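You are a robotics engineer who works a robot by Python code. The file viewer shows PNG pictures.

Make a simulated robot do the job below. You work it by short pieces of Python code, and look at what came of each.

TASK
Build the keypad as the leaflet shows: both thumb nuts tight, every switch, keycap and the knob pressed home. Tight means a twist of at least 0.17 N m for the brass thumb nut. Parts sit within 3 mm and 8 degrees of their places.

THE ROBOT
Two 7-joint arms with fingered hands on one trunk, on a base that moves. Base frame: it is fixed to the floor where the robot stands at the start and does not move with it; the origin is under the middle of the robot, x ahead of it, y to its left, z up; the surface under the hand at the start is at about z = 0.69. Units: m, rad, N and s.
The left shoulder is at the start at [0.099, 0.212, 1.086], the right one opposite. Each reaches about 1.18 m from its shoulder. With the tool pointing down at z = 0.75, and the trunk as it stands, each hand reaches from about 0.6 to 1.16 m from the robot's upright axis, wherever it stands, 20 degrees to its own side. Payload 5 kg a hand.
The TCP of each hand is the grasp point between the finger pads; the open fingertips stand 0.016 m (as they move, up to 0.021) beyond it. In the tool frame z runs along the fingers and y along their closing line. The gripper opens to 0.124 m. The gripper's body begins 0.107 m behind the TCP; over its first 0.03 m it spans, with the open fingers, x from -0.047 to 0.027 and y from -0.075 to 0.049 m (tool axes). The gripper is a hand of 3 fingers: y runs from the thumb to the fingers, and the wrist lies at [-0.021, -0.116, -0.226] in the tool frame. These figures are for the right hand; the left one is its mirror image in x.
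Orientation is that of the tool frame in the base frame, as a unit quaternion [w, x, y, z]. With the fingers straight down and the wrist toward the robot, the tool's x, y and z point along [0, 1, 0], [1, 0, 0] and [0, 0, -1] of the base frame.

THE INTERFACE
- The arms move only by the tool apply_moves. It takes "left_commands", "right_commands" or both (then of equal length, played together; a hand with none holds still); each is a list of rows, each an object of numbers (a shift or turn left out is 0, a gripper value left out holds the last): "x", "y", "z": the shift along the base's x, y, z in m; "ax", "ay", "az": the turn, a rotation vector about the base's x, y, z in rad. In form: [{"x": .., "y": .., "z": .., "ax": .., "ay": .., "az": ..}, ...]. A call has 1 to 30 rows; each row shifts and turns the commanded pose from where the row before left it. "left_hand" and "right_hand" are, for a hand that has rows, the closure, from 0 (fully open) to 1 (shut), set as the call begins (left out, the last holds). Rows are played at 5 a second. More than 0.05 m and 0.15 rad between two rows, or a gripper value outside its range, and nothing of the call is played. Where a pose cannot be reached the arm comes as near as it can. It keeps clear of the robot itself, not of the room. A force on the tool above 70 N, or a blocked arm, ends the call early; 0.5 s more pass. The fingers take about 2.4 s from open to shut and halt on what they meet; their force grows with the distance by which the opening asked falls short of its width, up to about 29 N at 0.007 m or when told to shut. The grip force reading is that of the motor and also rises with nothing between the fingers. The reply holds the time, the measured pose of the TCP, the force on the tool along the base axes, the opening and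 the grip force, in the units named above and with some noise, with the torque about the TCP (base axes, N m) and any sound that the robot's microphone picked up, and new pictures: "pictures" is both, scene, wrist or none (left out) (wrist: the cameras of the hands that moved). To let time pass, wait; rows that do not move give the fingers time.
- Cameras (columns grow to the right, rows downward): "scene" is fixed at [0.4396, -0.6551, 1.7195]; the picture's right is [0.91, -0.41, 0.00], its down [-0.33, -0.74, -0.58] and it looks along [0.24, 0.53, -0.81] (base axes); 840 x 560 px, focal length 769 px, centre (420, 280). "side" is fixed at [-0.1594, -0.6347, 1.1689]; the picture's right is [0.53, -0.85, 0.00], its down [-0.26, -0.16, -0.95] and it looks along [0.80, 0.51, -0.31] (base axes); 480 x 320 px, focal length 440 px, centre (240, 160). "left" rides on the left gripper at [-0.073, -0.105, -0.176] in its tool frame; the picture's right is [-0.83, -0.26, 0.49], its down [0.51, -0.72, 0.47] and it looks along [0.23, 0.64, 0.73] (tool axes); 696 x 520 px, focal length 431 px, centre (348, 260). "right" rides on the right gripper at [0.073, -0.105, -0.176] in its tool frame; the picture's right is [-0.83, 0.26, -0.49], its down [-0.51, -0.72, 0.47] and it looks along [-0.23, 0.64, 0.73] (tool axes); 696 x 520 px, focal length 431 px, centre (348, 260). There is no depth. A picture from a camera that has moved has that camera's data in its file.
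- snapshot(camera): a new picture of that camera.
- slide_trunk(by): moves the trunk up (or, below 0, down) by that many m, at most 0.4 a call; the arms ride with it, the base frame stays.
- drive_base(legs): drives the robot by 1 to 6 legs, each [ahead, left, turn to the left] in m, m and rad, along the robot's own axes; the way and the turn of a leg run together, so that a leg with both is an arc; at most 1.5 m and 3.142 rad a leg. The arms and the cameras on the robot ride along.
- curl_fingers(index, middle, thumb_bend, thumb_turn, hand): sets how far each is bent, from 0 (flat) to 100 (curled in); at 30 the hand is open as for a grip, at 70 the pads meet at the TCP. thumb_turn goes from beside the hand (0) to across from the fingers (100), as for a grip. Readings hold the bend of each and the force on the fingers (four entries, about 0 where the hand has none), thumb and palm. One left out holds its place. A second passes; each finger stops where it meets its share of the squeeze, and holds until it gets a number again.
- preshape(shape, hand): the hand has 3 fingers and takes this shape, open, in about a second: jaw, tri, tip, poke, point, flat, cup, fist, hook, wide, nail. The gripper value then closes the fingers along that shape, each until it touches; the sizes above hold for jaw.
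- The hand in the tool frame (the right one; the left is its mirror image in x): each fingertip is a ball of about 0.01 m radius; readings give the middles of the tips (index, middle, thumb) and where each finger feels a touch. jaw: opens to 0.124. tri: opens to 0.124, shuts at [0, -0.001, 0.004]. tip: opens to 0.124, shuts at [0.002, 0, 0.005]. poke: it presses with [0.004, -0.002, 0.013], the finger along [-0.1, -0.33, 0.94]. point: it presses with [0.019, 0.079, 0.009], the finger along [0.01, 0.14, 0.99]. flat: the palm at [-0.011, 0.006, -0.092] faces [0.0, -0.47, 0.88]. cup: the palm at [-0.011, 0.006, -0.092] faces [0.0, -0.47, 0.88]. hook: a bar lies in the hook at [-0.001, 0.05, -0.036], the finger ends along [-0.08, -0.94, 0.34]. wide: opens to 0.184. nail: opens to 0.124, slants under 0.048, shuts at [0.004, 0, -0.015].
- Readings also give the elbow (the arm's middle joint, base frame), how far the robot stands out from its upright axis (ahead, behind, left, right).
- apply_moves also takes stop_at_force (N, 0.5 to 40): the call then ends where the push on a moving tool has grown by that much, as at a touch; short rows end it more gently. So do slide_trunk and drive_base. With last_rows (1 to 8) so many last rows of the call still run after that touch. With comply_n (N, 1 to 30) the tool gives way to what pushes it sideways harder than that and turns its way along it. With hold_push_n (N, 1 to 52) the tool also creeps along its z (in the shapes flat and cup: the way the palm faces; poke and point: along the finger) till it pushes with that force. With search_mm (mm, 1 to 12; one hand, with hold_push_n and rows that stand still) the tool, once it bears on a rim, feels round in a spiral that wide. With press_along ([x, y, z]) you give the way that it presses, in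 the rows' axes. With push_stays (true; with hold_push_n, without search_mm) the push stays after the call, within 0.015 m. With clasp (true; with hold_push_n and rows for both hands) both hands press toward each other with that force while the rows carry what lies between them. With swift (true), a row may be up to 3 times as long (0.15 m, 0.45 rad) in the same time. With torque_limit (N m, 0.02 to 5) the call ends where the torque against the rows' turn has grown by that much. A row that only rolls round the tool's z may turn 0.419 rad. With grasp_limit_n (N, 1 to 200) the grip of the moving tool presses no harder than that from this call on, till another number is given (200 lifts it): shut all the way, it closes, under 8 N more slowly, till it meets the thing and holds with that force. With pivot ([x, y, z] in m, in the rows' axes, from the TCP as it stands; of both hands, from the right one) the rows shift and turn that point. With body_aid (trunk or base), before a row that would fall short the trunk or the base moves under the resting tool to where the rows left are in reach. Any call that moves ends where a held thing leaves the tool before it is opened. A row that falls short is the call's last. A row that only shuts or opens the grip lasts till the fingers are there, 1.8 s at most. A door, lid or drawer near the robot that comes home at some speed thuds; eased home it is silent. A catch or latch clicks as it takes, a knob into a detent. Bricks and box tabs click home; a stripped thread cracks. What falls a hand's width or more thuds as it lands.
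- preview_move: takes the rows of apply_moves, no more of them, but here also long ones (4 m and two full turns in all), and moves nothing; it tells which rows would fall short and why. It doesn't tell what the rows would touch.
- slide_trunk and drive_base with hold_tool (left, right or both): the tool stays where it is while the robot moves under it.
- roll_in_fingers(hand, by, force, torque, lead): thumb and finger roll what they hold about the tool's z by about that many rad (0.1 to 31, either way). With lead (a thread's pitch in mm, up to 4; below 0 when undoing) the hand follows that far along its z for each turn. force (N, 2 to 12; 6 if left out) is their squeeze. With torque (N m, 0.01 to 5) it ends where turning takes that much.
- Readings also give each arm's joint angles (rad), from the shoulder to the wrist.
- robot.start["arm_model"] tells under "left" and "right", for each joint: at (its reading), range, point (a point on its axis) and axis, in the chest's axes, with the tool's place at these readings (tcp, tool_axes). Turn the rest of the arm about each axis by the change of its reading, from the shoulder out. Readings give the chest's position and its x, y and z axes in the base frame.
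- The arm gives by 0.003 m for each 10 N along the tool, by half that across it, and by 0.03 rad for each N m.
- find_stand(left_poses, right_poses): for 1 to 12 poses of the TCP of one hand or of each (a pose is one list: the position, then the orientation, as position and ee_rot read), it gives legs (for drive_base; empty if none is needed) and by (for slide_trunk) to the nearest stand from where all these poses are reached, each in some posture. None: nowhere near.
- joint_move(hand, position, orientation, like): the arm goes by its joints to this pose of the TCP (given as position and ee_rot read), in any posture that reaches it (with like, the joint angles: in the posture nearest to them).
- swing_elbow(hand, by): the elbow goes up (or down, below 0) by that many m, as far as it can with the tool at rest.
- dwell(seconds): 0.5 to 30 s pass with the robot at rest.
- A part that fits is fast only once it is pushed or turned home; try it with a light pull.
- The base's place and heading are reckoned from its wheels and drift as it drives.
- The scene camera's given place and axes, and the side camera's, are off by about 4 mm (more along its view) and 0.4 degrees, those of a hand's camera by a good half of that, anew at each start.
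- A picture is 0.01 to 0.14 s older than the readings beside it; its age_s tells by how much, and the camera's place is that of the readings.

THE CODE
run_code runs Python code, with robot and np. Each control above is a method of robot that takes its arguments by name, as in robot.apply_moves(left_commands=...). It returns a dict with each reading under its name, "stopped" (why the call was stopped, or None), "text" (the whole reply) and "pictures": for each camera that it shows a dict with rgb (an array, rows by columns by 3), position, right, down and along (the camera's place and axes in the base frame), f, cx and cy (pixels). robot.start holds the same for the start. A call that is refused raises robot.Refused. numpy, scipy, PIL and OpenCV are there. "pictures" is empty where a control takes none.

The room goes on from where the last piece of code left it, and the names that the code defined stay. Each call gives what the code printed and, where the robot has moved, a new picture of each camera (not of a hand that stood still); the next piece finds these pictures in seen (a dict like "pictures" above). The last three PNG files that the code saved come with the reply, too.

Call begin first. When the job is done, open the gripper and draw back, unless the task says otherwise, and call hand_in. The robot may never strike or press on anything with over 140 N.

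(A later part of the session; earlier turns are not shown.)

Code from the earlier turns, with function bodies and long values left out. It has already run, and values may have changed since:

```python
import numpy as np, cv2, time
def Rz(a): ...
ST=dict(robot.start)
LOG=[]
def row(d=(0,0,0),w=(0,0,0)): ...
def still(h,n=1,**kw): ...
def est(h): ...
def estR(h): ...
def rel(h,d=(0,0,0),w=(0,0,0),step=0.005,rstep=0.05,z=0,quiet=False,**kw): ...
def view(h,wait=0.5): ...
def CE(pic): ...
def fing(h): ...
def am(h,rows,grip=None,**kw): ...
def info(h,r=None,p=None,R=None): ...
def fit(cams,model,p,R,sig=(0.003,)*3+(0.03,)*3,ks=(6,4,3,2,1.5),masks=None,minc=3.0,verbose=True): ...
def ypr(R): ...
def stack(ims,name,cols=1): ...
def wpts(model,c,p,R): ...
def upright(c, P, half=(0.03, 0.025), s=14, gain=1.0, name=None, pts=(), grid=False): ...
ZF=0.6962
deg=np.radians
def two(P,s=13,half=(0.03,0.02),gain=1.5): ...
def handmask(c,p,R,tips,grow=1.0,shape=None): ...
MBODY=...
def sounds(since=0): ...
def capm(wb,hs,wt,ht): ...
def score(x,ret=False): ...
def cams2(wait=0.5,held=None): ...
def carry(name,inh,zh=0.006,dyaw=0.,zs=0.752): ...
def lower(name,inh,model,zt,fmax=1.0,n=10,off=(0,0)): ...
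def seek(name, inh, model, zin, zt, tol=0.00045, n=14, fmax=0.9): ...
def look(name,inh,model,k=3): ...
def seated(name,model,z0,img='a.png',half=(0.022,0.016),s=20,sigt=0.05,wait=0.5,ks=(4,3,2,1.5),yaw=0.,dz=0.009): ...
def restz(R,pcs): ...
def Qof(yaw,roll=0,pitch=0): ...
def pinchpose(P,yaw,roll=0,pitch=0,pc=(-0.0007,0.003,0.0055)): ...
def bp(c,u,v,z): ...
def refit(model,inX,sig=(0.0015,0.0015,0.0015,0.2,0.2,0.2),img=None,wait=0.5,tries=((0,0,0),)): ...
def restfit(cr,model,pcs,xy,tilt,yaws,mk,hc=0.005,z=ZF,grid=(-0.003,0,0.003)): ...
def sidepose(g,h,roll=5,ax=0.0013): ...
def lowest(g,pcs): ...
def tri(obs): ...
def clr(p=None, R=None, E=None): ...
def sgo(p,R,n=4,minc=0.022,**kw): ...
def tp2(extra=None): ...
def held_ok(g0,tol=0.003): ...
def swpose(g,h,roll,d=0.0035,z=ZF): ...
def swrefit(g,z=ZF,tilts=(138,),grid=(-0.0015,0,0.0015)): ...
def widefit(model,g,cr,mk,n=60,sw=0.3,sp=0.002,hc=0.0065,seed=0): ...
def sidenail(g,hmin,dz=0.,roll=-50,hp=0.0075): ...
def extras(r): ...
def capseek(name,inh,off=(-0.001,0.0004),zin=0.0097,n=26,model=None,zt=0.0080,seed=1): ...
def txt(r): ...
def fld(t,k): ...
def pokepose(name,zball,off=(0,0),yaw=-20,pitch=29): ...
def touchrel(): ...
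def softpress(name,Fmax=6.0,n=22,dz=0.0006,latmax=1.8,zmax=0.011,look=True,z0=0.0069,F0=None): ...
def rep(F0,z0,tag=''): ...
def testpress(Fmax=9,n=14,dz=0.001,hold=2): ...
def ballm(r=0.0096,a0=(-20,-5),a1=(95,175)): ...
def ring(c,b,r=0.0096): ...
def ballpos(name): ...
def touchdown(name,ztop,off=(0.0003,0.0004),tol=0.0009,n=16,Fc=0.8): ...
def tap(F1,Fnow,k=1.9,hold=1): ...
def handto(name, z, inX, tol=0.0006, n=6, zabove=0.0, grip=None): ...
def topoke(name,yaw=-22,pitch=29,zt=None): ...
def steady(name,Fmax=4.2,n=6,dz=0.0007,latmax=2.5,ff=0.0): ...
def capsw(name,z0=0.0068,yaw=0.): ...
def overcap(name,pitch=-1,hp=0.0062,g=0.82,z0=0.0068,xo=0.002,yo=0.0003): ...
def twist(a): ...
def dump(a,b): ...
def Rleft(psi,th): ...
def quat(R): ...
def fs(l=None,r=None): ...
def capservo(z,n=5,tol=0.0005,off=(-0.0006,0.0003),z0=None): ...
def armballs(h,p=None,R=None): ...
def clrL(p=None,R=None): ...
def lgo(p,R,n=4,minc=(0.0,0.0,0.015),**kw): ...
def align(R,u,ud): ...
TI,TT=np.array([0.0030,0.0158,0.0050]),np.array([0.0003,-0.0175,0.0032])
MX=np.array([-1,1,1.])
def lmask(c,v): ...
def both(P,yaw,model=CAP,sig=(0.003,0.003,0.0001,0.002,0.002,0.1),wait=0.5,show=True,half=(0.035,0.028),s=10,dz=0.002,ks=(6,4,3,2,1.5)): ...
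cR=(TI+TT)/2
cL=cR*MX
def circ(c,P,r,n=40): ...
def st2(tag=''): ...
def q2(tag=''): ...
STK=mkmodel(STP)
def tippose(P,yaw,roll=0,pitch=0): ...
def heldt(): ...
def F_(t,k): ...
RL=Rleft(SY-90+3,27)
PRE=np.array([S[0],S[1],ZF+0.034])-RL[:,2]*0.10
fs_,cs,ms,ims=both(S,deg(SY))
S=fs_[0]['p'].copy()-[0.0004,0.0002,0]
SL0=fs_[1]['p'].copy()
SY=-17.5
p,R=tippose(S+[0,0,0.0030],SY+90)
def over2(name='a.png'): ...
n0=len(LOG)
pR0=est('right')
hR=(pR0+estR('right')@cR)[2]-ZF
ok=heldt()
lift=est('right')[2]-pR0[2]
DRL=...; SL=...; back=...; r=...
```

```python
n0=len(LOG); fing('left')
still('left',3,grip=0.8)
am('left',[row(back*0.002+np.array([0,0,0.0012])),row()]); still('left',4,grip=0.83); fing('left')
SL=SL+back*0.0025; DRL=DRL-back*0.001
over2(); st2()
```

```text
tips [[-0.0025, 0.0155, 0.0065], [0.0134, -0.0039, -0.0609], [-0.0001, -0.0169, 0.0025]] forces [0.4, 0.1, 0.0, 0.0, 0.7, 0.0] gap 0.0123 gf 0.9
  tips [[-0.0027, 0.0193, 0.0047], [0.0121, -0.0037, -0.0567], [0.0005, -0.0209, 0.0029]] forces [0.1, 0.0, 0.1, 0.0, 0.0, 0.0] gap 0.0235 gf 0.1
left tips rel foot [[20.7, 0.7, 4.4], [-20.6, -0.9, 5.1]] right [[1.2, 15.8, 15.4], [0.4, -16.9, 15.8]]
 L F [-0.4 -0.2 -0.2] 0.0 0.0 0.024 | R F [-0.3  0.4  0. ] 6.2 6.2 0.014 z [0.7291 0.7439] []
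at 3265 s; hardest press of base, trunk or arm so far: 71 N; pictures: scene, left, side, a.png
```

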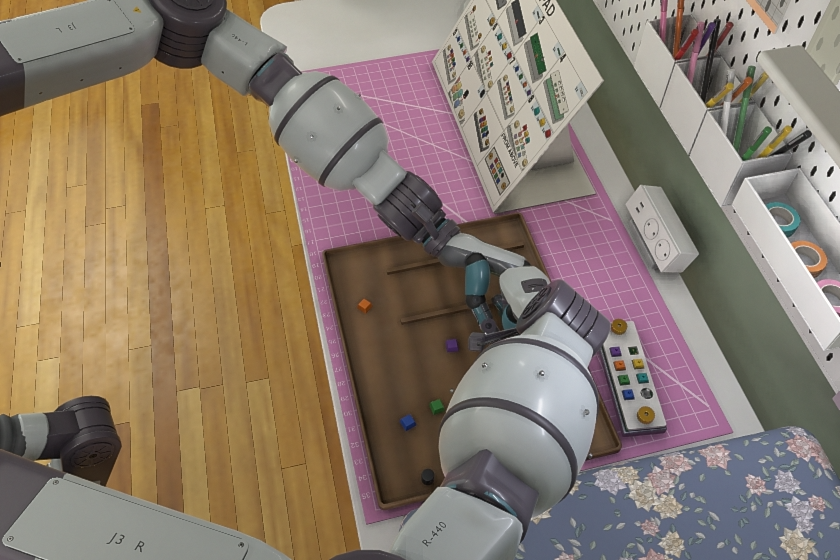

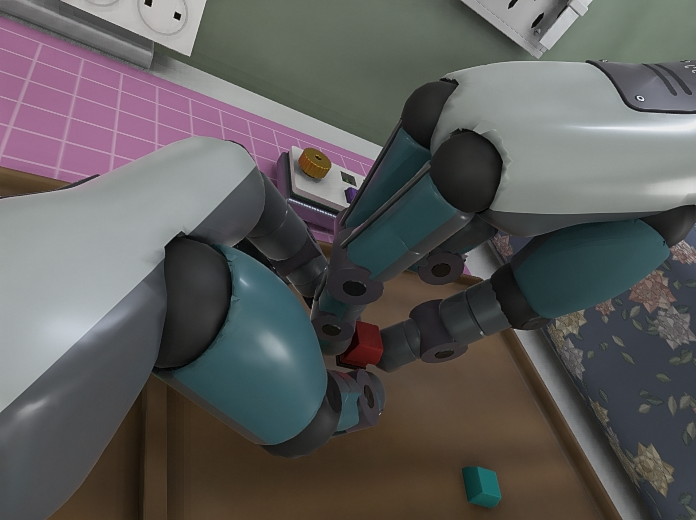

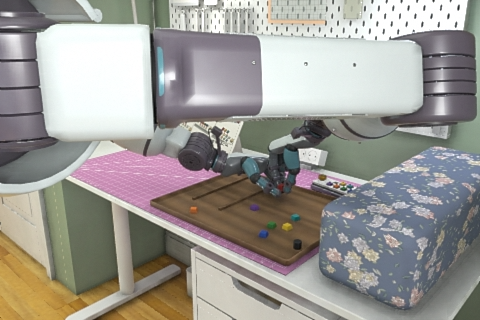

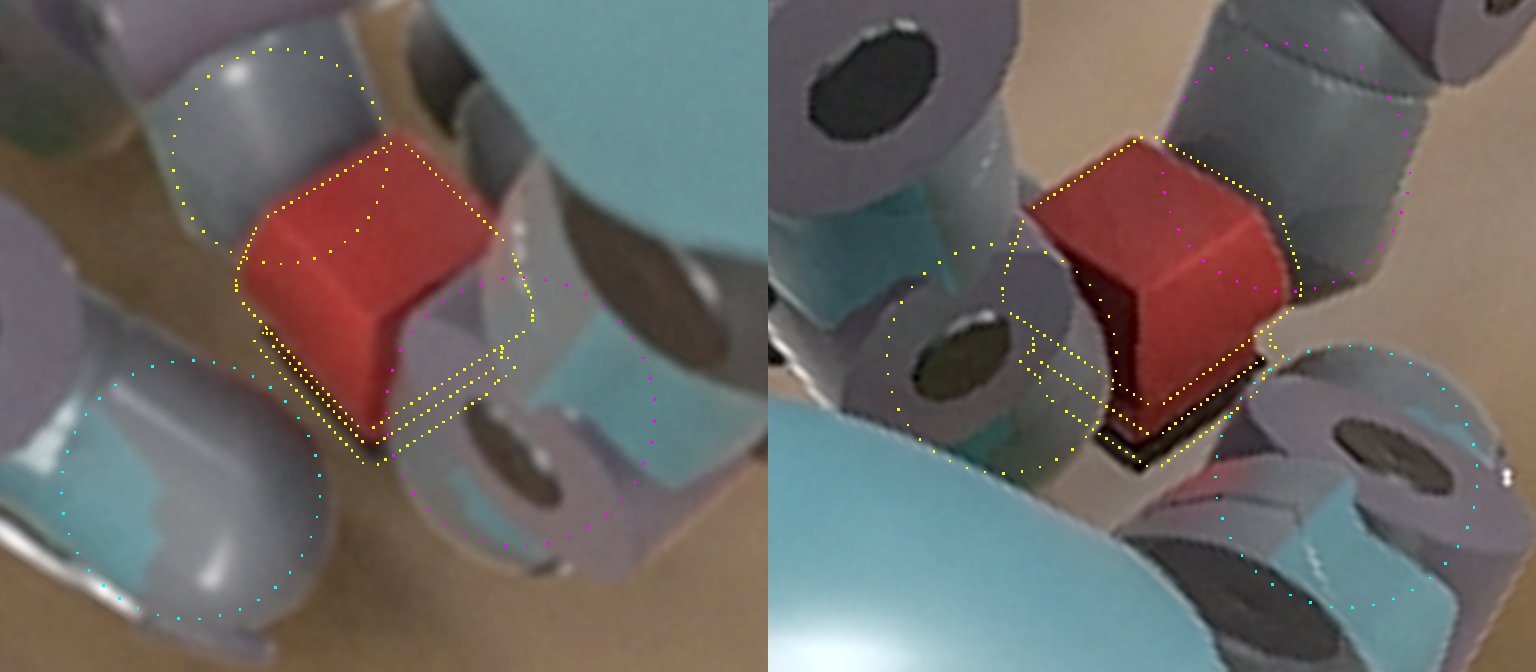

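```python
n0=len(LOG)
still('left',8,grip=1.0,grasp_limit_n=4); q2('L4')
still('left',4,grip=1.0,grasp_limit_n=8); still('left',4,grip=1.0,grasp_limit_n=11.5); s=q2('L11')
if min(ST['left_finger forces'][0],ST['left_finger forces'][4])>6:
    still('right',5,grip=0.82); q2('R open')
    r=rel('right',(0,0,-0.0046),step=0.0016,stop_at_force=1.5,quiet=True); still('right',8,grip=1.0,grasp_limit_n=5); q2('R5'); st2()
over2()
```

```text
L4 3267.6 L F [-0.2 -0.8 -0.6] 2.6 2.8 0.0326 | R F [0.9 0.4 0.9] 6.4 6.2 0.0339 z [0.7283 0.7435] []
       [[-0.0028, 0.0079, 0.0034], None, [-0.0021, -0.0076, 0.0042]] [[0.0019, 0.009, 0.004], None, [0.0011, -0.0086, 0.0038]]
L11 3269.3 L F [-0.  -0.3  0.3] 9.5 9.2 0.0292 | R F [ 0.6 -0.2  1.9] 6.4 6.3 0.0339 z [0.728  0.7433] []
       [[-0.0038, 0.0081, 0.0027], None, [-0.0019, -0.0072, 0.0026]] [[0.0022, 0.0084, 0.0042], None, [0.0013, -0.0089, 0.0033]]
R open 3271.3 L F [-0.6 -0.2  0.7] 3.7 3.8 0.0294 | R F [-0.4  0.8  0. ] 0.1 0.0 0.0426 z [0.7284 0.7428] []
       [[-0.0042, 0.0084, 0.0028], None, [-0.0043, -0.0067, 0.0018]] [[0.0022, 0.0084, 0.0042], None, [0.0013, -0.0089, 0.0033]]
R5 3274.4 L F [ 0.6 -1.   0.1] 3.0 3.1 0.0296 | R F [0.5 0.2 0.1] 5.2 4.3 0.0316 z [0.7285 0.7391] []
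       [[-0.0033, 0.0083, 0.0031], None, [-0.0026, -0.0071, 0.0024]] [[0.0026, 0.0074, 0.0027], None, [0.0011, -0.009, 0.002]]
 L F [-0.2 -0.4  0.5] 3.0 3.0 0.0146 | R F [-0.5  0.4  0. ] 5.1 4.2 0.013 z [0.7291 0.7391] []
left tips rel foot [[16.1, 1.3, 4.3], [-13.5, -0.7, 4.5]] right [[-0.5, 15.4, 10.9], [0.7, -16.5, 11.1]]
at 3276 s; hardest press of base, trunk or arm so far: 71 N; pictures: scene, right, left, side, a.png
```

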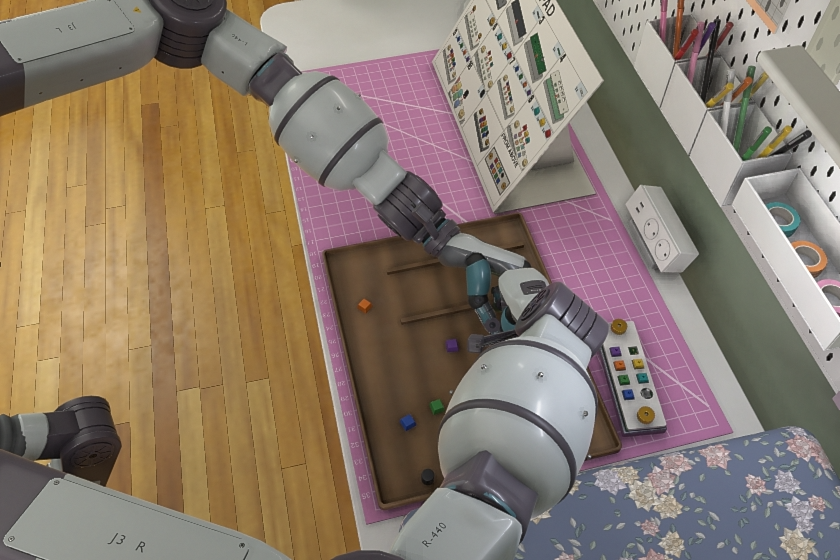

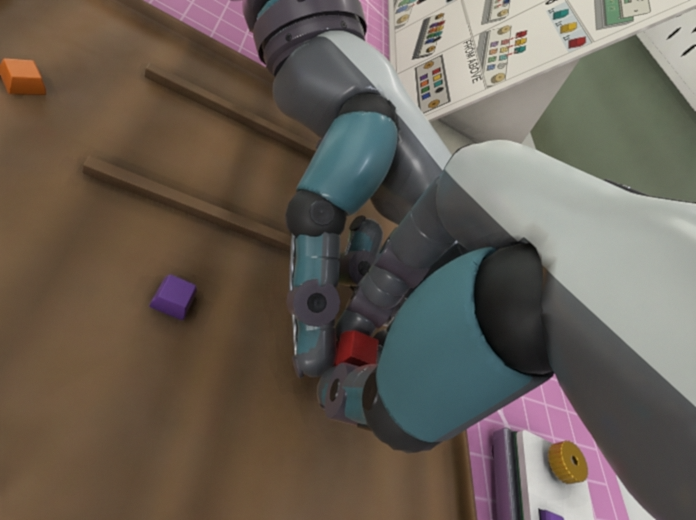

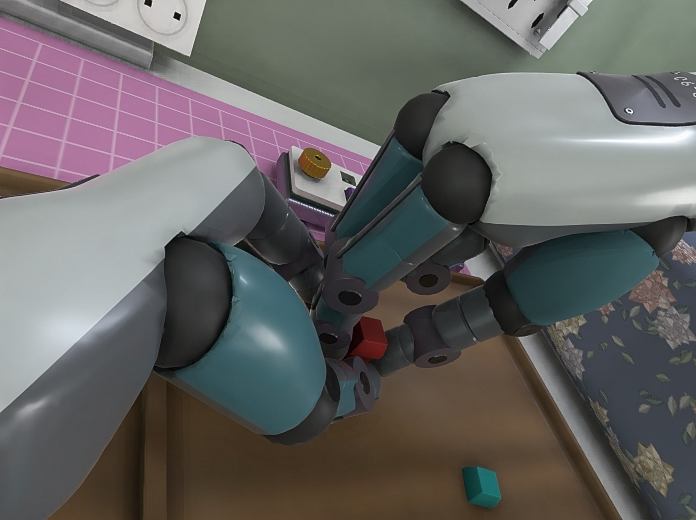

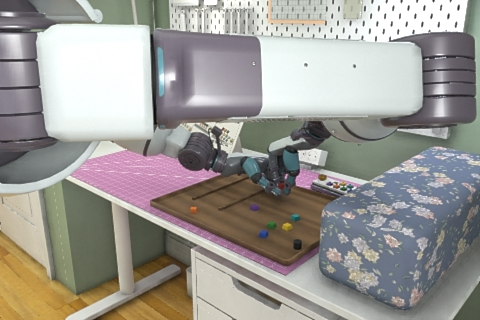

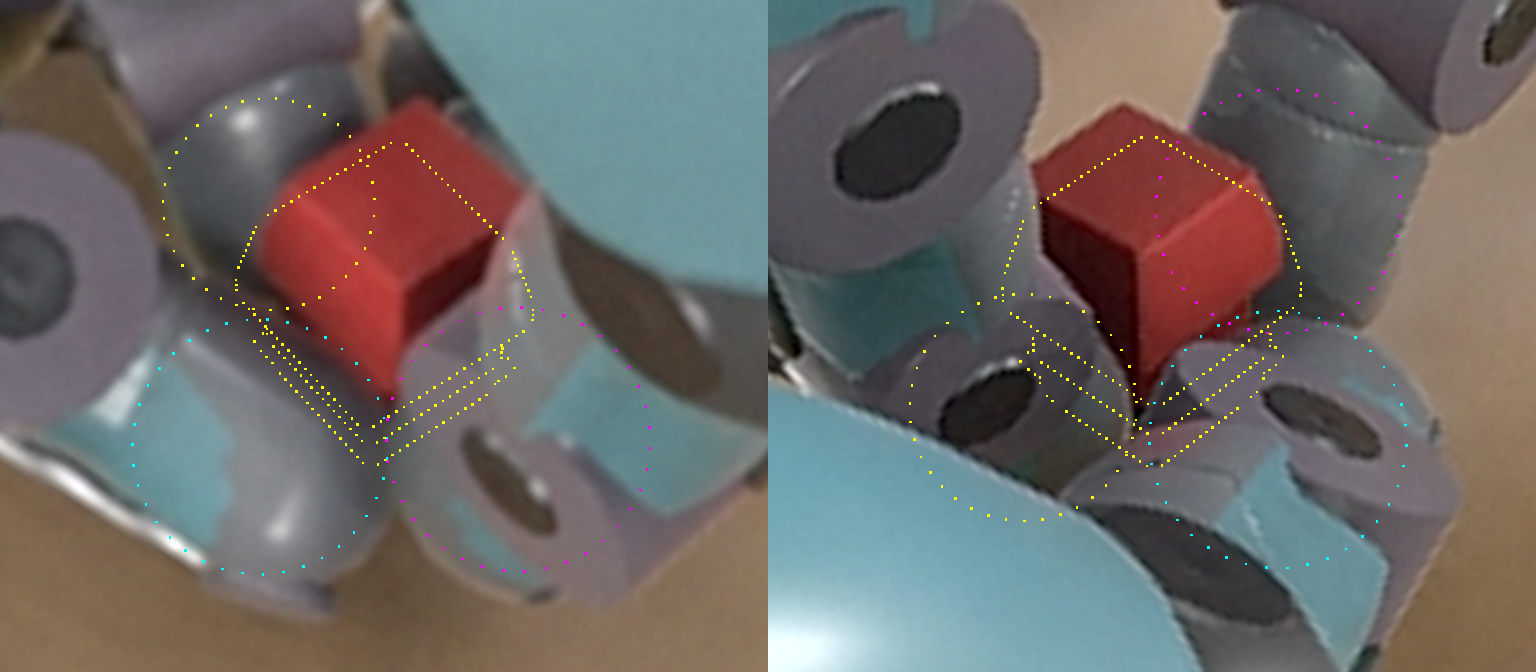

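```python
def stkfit(P,R0,model=None,sig=(0.002,0.002,0.002,0.06,0.06,0.06),name='a.png',wait=0.4):
    model=model or STK; vr=view('right',wait); vl=view('left',0); cr,cl=dict(CE(vr)),dict(CE(vl)); cr['position']=cr['position']-DRL; ms=[]
    for c,mb in zip((cr,cl),(MBODY,MBODY[:,::-1])):
        ms.append(handmask(c,est('right')-DRL,estR('right'),vr['tips'],grow=1.5)|handmask(c,est('left'),estR('left'),vl['tips'],grow=1.5,shape='tip')|mb)
    best=None
    for dz in (-0.002,0,0.002):
        f=fit([cr,cl],model,P+[0,0,dz],R0,sig=sig,masks=ms,verbose=False,ks=(4,3,2,1.5))
        if best is None or f['inl']>best['inl']: best=f
    f=best; tl=est('left')+np.array(vl['tips'])@estR('left').T; tr=est('right')-DRL+np.array(vr['tips'])@estR('right').T
    f['tl']=(tl[[0,2]]-f['p'])@f['R']; f['tr']=(tr[[0,2]]-f['p'])@f['R']
    print('  foot',np.round(f['p'],4),np.round(ypr(f['R']),1),f['inl'],f['n'],'left tips',np.round(f['tl']*1000,1).tolist(),'right',np.round(f['tr']*1000,1).tolist())
    f['ims']=[upright(c,f['p']+[0,0,0.01],(0.03,0.026),12,1.5,pts=[wpts(model,c,f['p'],f['R'])])['im'] for c in (cr,cl)]
    if name: stack(f['ims'],name,2)
    return f
n0=len(LOG)
still('left',5,grip=0.8); q2('L open')
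f=stkfit(SL+[0.001,0,0.003],Rz(deg(SY))); print(SL)
```

```text
L open 3277.5 L F [0.1 0.3 0.2] 0.0 0.0 0.0446 | R F [-0.1  0.2 -0.1] 4.4 4.2 0.0316 z [0.7284 0.7393] []
       [[-0.0042, 0.0077, 0.0022], None, [-0.0025, -0.0071, 0.0038]] [[0.0025, 0.0074, 0.0026], None, [0.0014, -0.0096, 0.0002]]
Traceback (most recent call last):
  File "code340", line 17, in <module>
    f=stkfit(SL+[0.001,0,0.003],Rz(deg(SY))); print(SL)
  File "code340", line 2, in stkfit
    model=model or STK; vr=view('right',wait); vl=view('left',0); cr,cl=dict(CE(vr)),dict(CE(vl)); cr['position']=cr['position']-DRL; ms=[]
                           ~~~~^^^^^^^^^^^^^^
Refused: 0.4 is not a number from 0.5 to 30
at 3278 s; hardest press of base, trunk or arm so far: 71 N; pictures: scene, left, side
```

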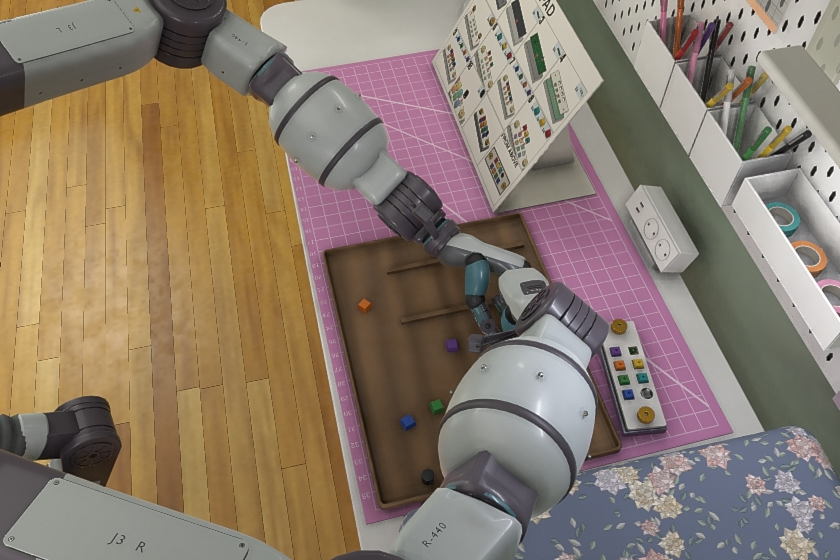

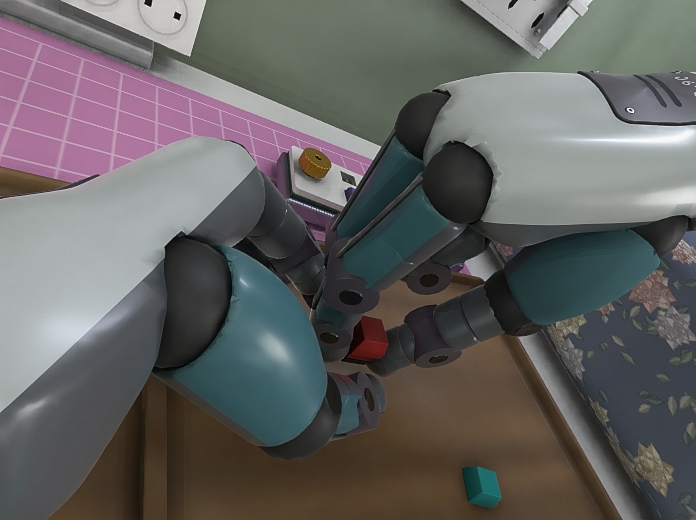

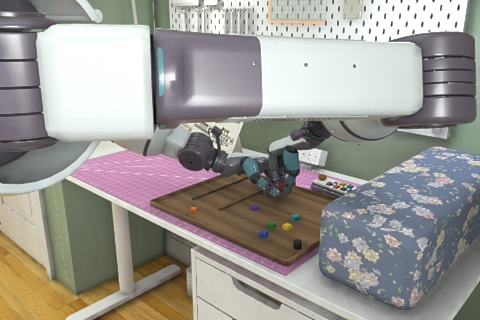

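```python
f=stkfit(SL+[0.001,0,0.003],Rz(deg(SY)),wait=0.5); print(SL); q2()
```

```text
foot [ 0.8148 -0.1568  0.7267] [-19.1  -1.3  -0.5] 85 113 left tips [[20.9, 0.8, -0.2], [-23.6, -2.7, 2.5]] right [[-3.1, 14.9, 8.4], [-1.0, -16.9, 8.3]]
[ 0.8125 -0.1564  0.724 ]
 3278.0 L F [-0.6 -0.5  0. ] 0.0 0.0 0.0446 | R F [ 0.1  0.7 -0.1] 4.5 4.2 0.0316 z [0.7284 0.7392] []
       [[-0.0042, 0.0077, 0.0022], None, [-0.0025, -0.0071, 0.0038]] [[0.0021, 0.0077, 0.0037], None, [0.001, -0.0093, 0.001]]
at 3278 s; hardest press of base, trunk or arm so far: 71 N; pictures: scene, side, a.png
```

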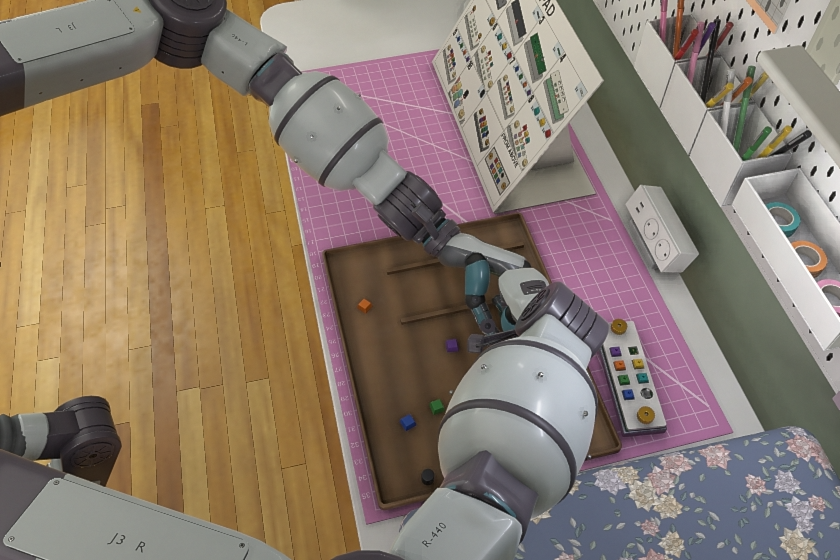

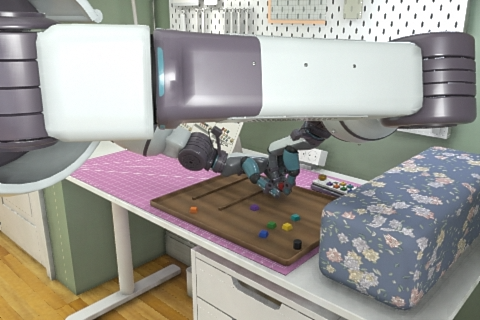

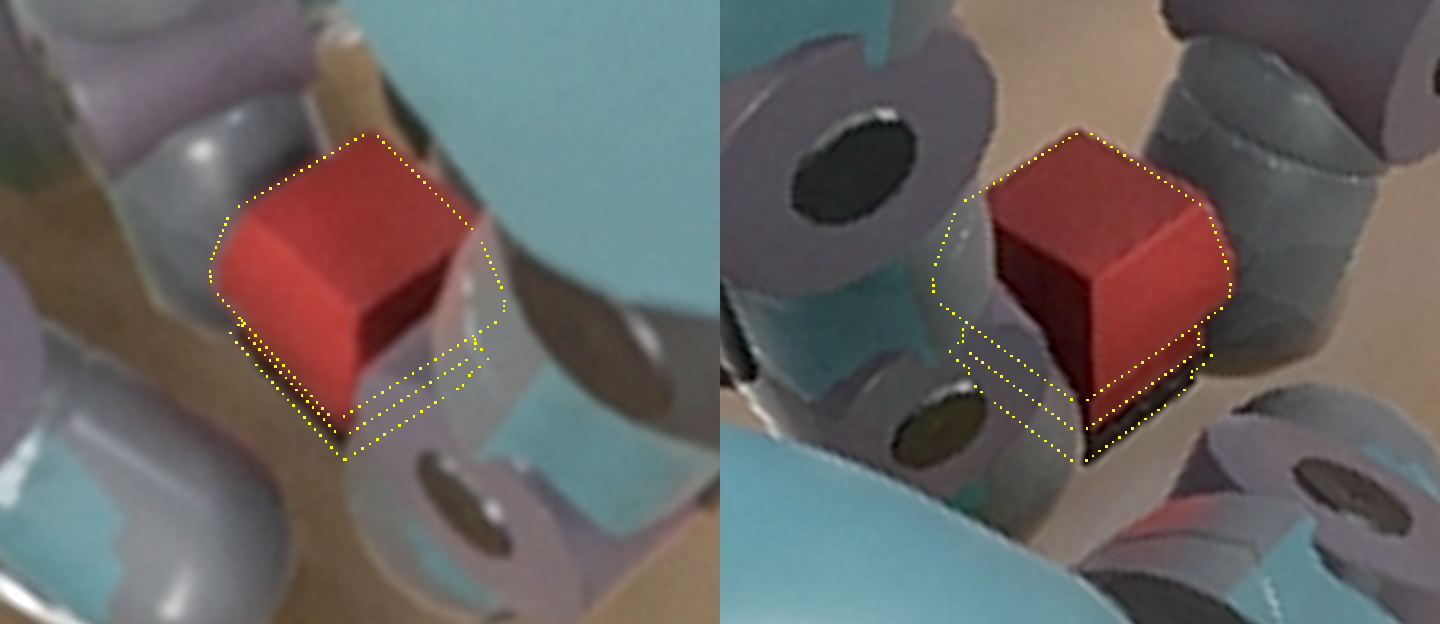

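```python
n0=len(LOG)
r=rel('left',f['R']@np.array([0.0013,0.0002,0.0057]),step=0.002,stop_at_force=1.5,quiet=True); print(r['stopped']); still('left',3,grip=0.82); q2('up')
f=stkfit(f['p'],f['R'],wait=0.5,name=None); ims=f['ims']
still('left',8,grip=1.0,grasp_limit_n=4); q2('L4'); st2()
f=stkfit(f['p'],f['R'],wait=0.5,name=None); stack(ims+f['ims'],'a.png',2)
```

```text
None
up 3280.7 L F [0.9 0.4 0. ] 0.0 0.0 0.0429 | R F [ 0.5 -0.5 -0.2] 4.3 4.1 0.0316 z [0.7351 0.7392] []
       [[-0.0042, 0.0077, 0.0022], None, [-0.0025, -0.0071, 0.0038]] [[0.0018, 0.0081, 0.0028], None, [0.0006, -0.0089, 0.0021]]
  foot [ 0.8148 -0.1573  0.727 ] [-16.7   0.6  -2.1] 97 110 left tips [[20.7, 0.5, 5.9], [-22.2, -2.0, 6.7]] right [[-2.8, 15.3, 8.4], [-2.0, -16.6, 7.5]]
L4 3283.3 L F [1.  0.  0.4] 5.9 4.5 0.0326 | R F [-1.1  0.9  0.1] 4.2 4.2 0.0327 z [0.735  0.7393] []
       [[-0.0018, 0.0084, 0.0052], None, [-0.0016, -0.0084, 0.0046]] [[0.0023, 0.0084, 0.0038], None, [0.0026, -0.0098, 0.0014]]
 L F [ 1.2 -0.1  0.3] 5.8 4.5 0.0085 | R F [-0.9  0.   0.3] 4.2 4.1 0.0128 z [0.7348 0.7391] []
  foot [ 0.8145 -0.1566  0.7272] [-18.7   0.5  -0.3] 28 29 left tips [[15.9, -0.5, 7.2], [-16.8, -2.1, 6.8]] right [[-2.8, 14.9, 7.8], [-2.4, -18.0, 7.5]]
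at 3284 s; hardest press of base, trunk or arm so far: 71 N; pictures: scene, left, side, a.png
```

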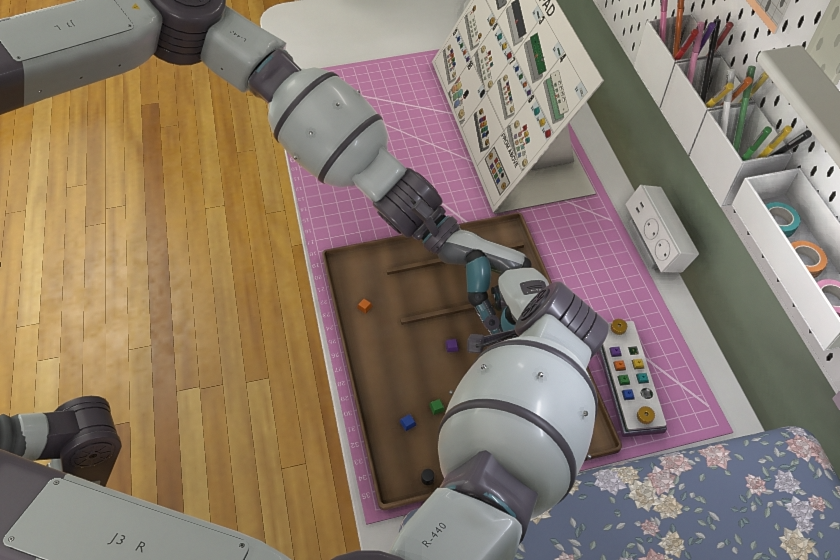

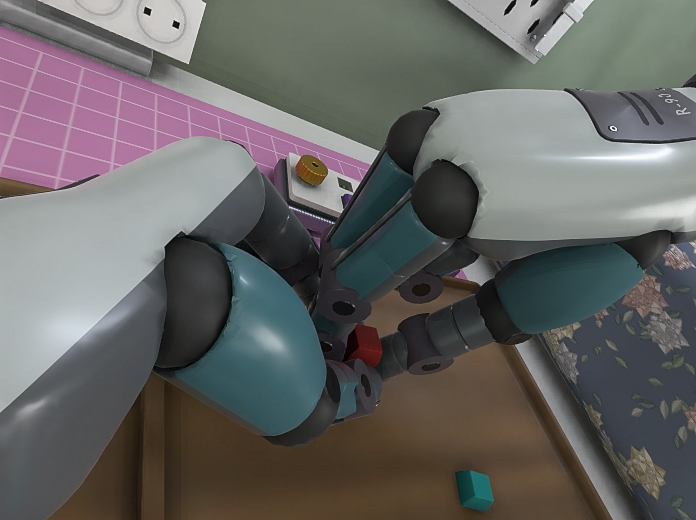

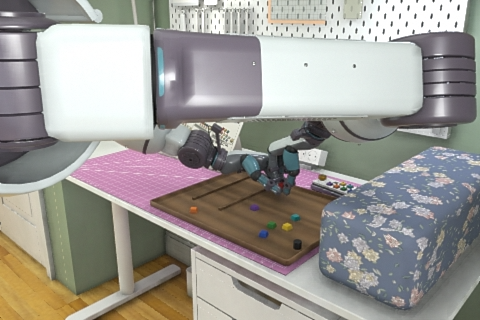

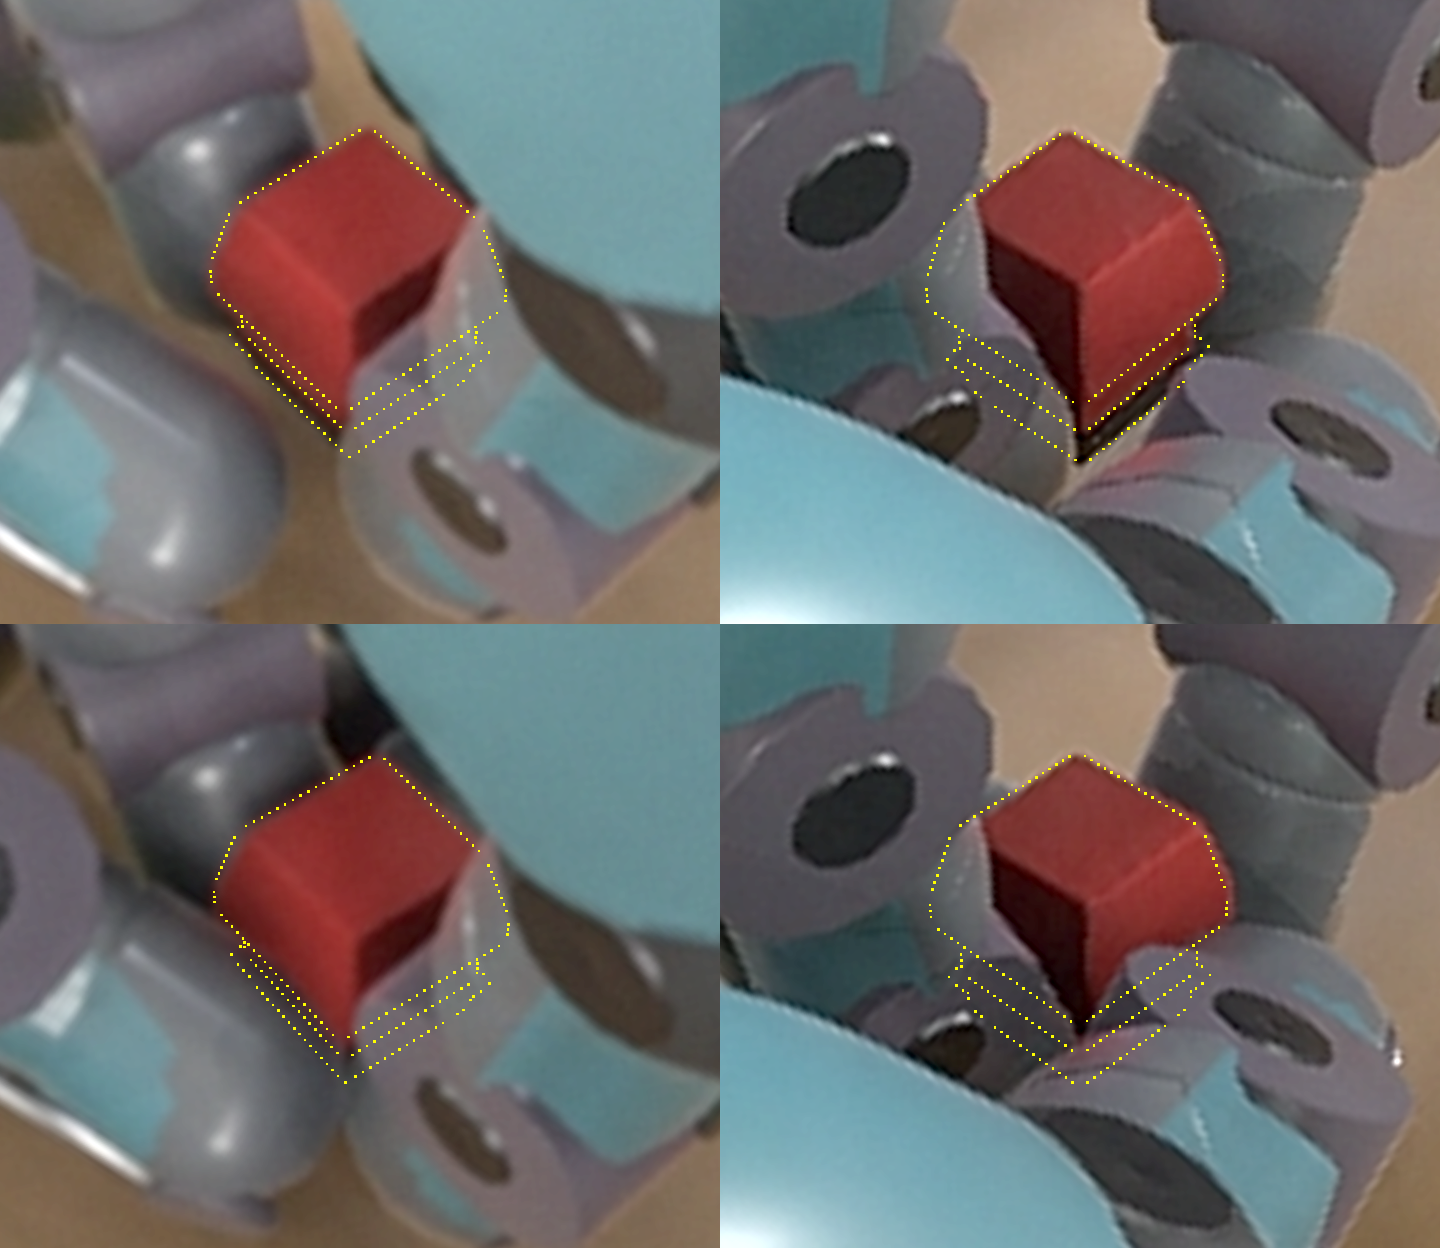

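```python
n0=len(LOG)
still('left',4,grip=1.0,grasp_limit_n=8); q2('L8'); still('left',4,grip=1.0,grasp_limit_n=11.5); s=q2('L11'); st2()
if min(ST['left_finger forces'][0],ST['left_finger forces'][4])>6:
    still('right',5,grip=0.82); q2('R open')
    f=stkfit(f['p'],f['R'],wait=0.5,name=None); ims=f['ims']
    m=f['tr'].mean(0); d=np.array([-m[0]*0.7,-m[1]*0.7,0.0112-m[2]]); print(d)
    if np.linalg.norm(d)<0.007 and min(ST['left_finger forces'][0],ST['left_finger forces'][4])>5:
        r=rel('right',f['R']@d,step=0.0016,stop_at_force=1.5,quiet=True); still('right',8,grip=1.0,grasp_limit_n=5); q2('R5'); st2()
        f=stkfit(f['p'],f['R'],wait=0.5,name=None); ims+=f['ims']
    stack(ims,'a.png',2)
```

```text
L8 3285.3 L F [ 1.7 -0.8  0.4] 9.9 8.6 0.0321 | R F [-1.9 -0.1  0.2] 4.2 4.2 0.0327 z [0.735  0.7393] []
       [[-0.0023, 0.007, 0.0048], None, [-0.0011, -0.0078, 0.0041]] [[0.0022, 0.0073, 0.003], None, [0.002, -0.0092, 0.0018]]
L11 3286.2 L F [1.6 0.5 1.5] 12.5 11.1 0.0310 | R F [-1.8  0.3 -0.1] 4.2 4.3 0.0311 z [0.735  0.7393] []
       [[-0.0017, 0.0081, 0.0054], None, [-0.0007, -0.0083, 0.0045]] [[0.0015, 0.0079, 0.0032], None, [0.0016, -0.009, 0.0019]]
 L F [1.3 0.  0.2] 12.6 10.9 0.0072 | R F [-0.9  0.3 -0. ] 4.2 4.3 0.0128 z [0.7348 0.7391] []
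R open 3288.9 L F [ 2.   3.4 -0.1] 11.8 11.7 0.0310 | R F [-1.7 -4.   1. ] 0.0 0.0 0.0409 z [0.7345 0.7399] []
       [[-0.0018, 0.0066, 0.0053], None, [-0.0003, -0.0101, 0.0041]] [None, [-0.0176, 0.0451, -0.03], None]
  foot [ 0.8133 -0.1554  0.7283] [-16.6   1.4   0.4] 65 82 left tips [[16.8, -2.1, 6.9], [-14.3, -2.3, 5.5]] right [[0.8, 19.2, 7.1], [-1.3, -21.7, 5.6]]
[0.0002 0.0009 0.0048]
R5 3292.9 L F [ 0.2  0.5 -0.3] 12.8 12.8 0.0306 | R F [-0.4 -1.2 -0.5] 3.7 4.6 0.0339 z [0.736  0.7449] []
       [[-0.0021, 0.0066, 0.0052], None, [-0.0011, -0.0076, 0.0042]] [[0.0028, 0.0094, 0.0041], None, [0.0012, -0.0089, 0.0033]]
 L F [-0.2  1.   0.2] 12.8 12.8 0.0079 | R F [ 0.2 -1.   0.3] 3.8 4.7 0.0154 z [0.7348 0.7442] []
  foot [ 0.8135 -0.1556  0.7281] [-15.3   2.5  -0. ] 17 17 left tips [[16.4, -2.5, 7.3], [-14.4, -1.2, 6.7]] right [[0.5, 15.7, 12.5], [-1.4, -18.2, 10.6]]
at 3294 s; hardest press of base, trunk or arm so far: 71 N; pictures: scene, right, side, a.png
```

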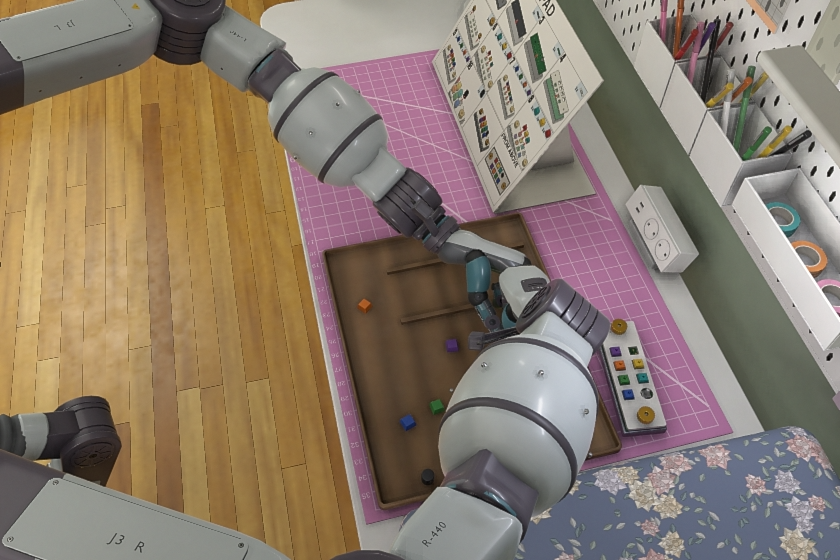

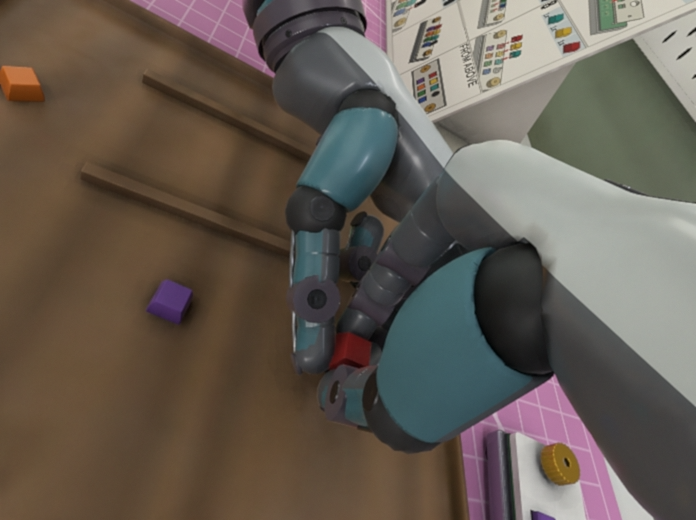

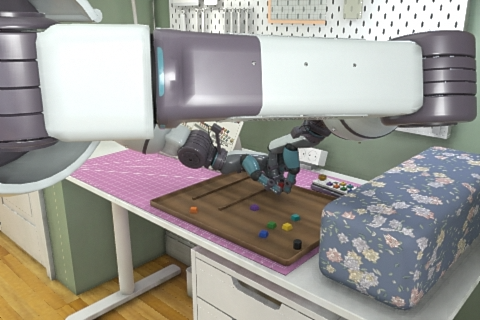

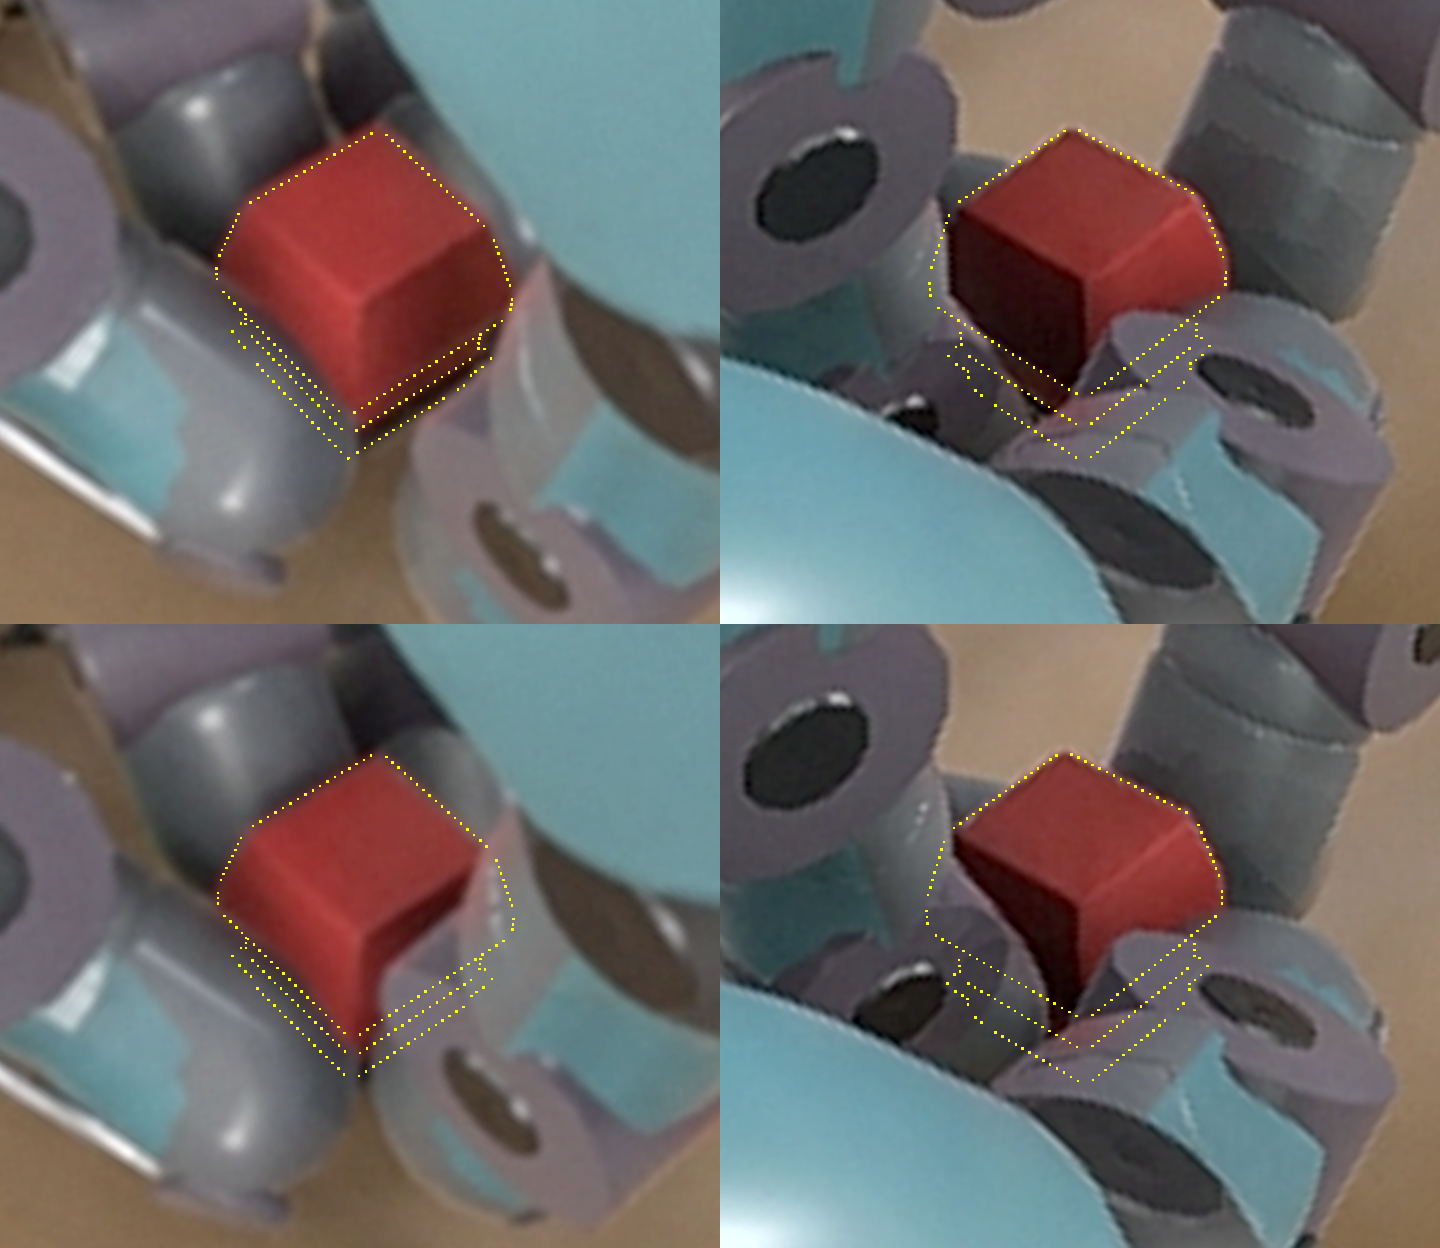

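```python
n0=len(LOG)
still('right',3,grip=1.0,grasp_limit_n=8); still('right',3,grip=1.0,grasp_limit_n=12); s0=q2('R12')
if min(ST['right_finger forces'][0],ST['right_finger forces'][4])>6:
    for i,n in enumerate((4,3,2,2)):
        r=am('right',[row((0,0,0.0015))]*n); s=q2('pull %d'%(i+1))
        if extras(r): print(extras(r))
        if sounds(n0) or r['stopped'] or s0[0]-s[0]>0.003 or s0[1]-s[1]>0.004 or ST['right_wrist_force'][2]<-15: break
    still('right',2,grasp_limit_n=5); q2('eased')
stack(two(f['p']+[0,0,0.012],s=12,half=(0.032,0.028))[0],'a.png',2); q2('end')
```

```text
R12 3295.5 L F [0.1 1.1 0.2] 12.2 11.7 0.0303 | R F [ 0.4 -1.1 -0.5] 10.1 10.9 0.0324 z [0.7362 0.7447] []
       [[-0.0015, 0.0076, 0.0056], None, [-0.0005, -0.008, 0.004]] [[0.0022, 0.0089, 0.0041], None, [0.0009, -0.0085, 0.0025]]
pull 1 3296.9 L F [-0.4 -0.2 -0.4] 9.2 9.2 0.0290 | R F [ 0.3 -0.1  0.3] 10.5 10.4 0.0324 z [0.7358 0.7504] [('time_s: 3296.9', 'heard: pop')]
       [[-0.0004, 0.0068, 0.0066], None, [0.001, -0.0083, 0.0051]] [[0.0024, 0.0086, 0.0043], None, [0.0018, -0.0087, 0.003]]
[('heard', 'pop')]
eased 3297.8 L F [0.1 0.9 0.5] 5.5 5.6 0.0286 | R F [ 0.4 -0.8 -0.2] 5.3 5.3 0.0340 z [0.736  0.7503] [('time_s: 3296.9', 'heard: pop')]
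       [[-0.0001, 0.0075, 0.0064], None, [0.0002, -0.0078, 0.0048]] [[0.0018, 0.01, 0.0043], None, [0.0017, -0.0085, 0.0033]]
end 3298.3 L F [ 0.4 -0.3  0. ] 5.5 5.7 0.0286 | R F [-0.5 -0.1 -0.9] 4.5 4.6 0.0339 z [0.7361 0.7503] [('time_s: 3296.9', 'heard: pop')]
       [[-0.0001, 0.0074, 0.0062], None, [0.0005, -0.0085, 0.0052]] [[0.0018, 0.0095, 0.0044], None, [0.0013, -0.0078, 0.0025]]
at 3298 s; hardest press of base, trunk or arm so far: 71 N; pictures: scene, right, side, a.png
```

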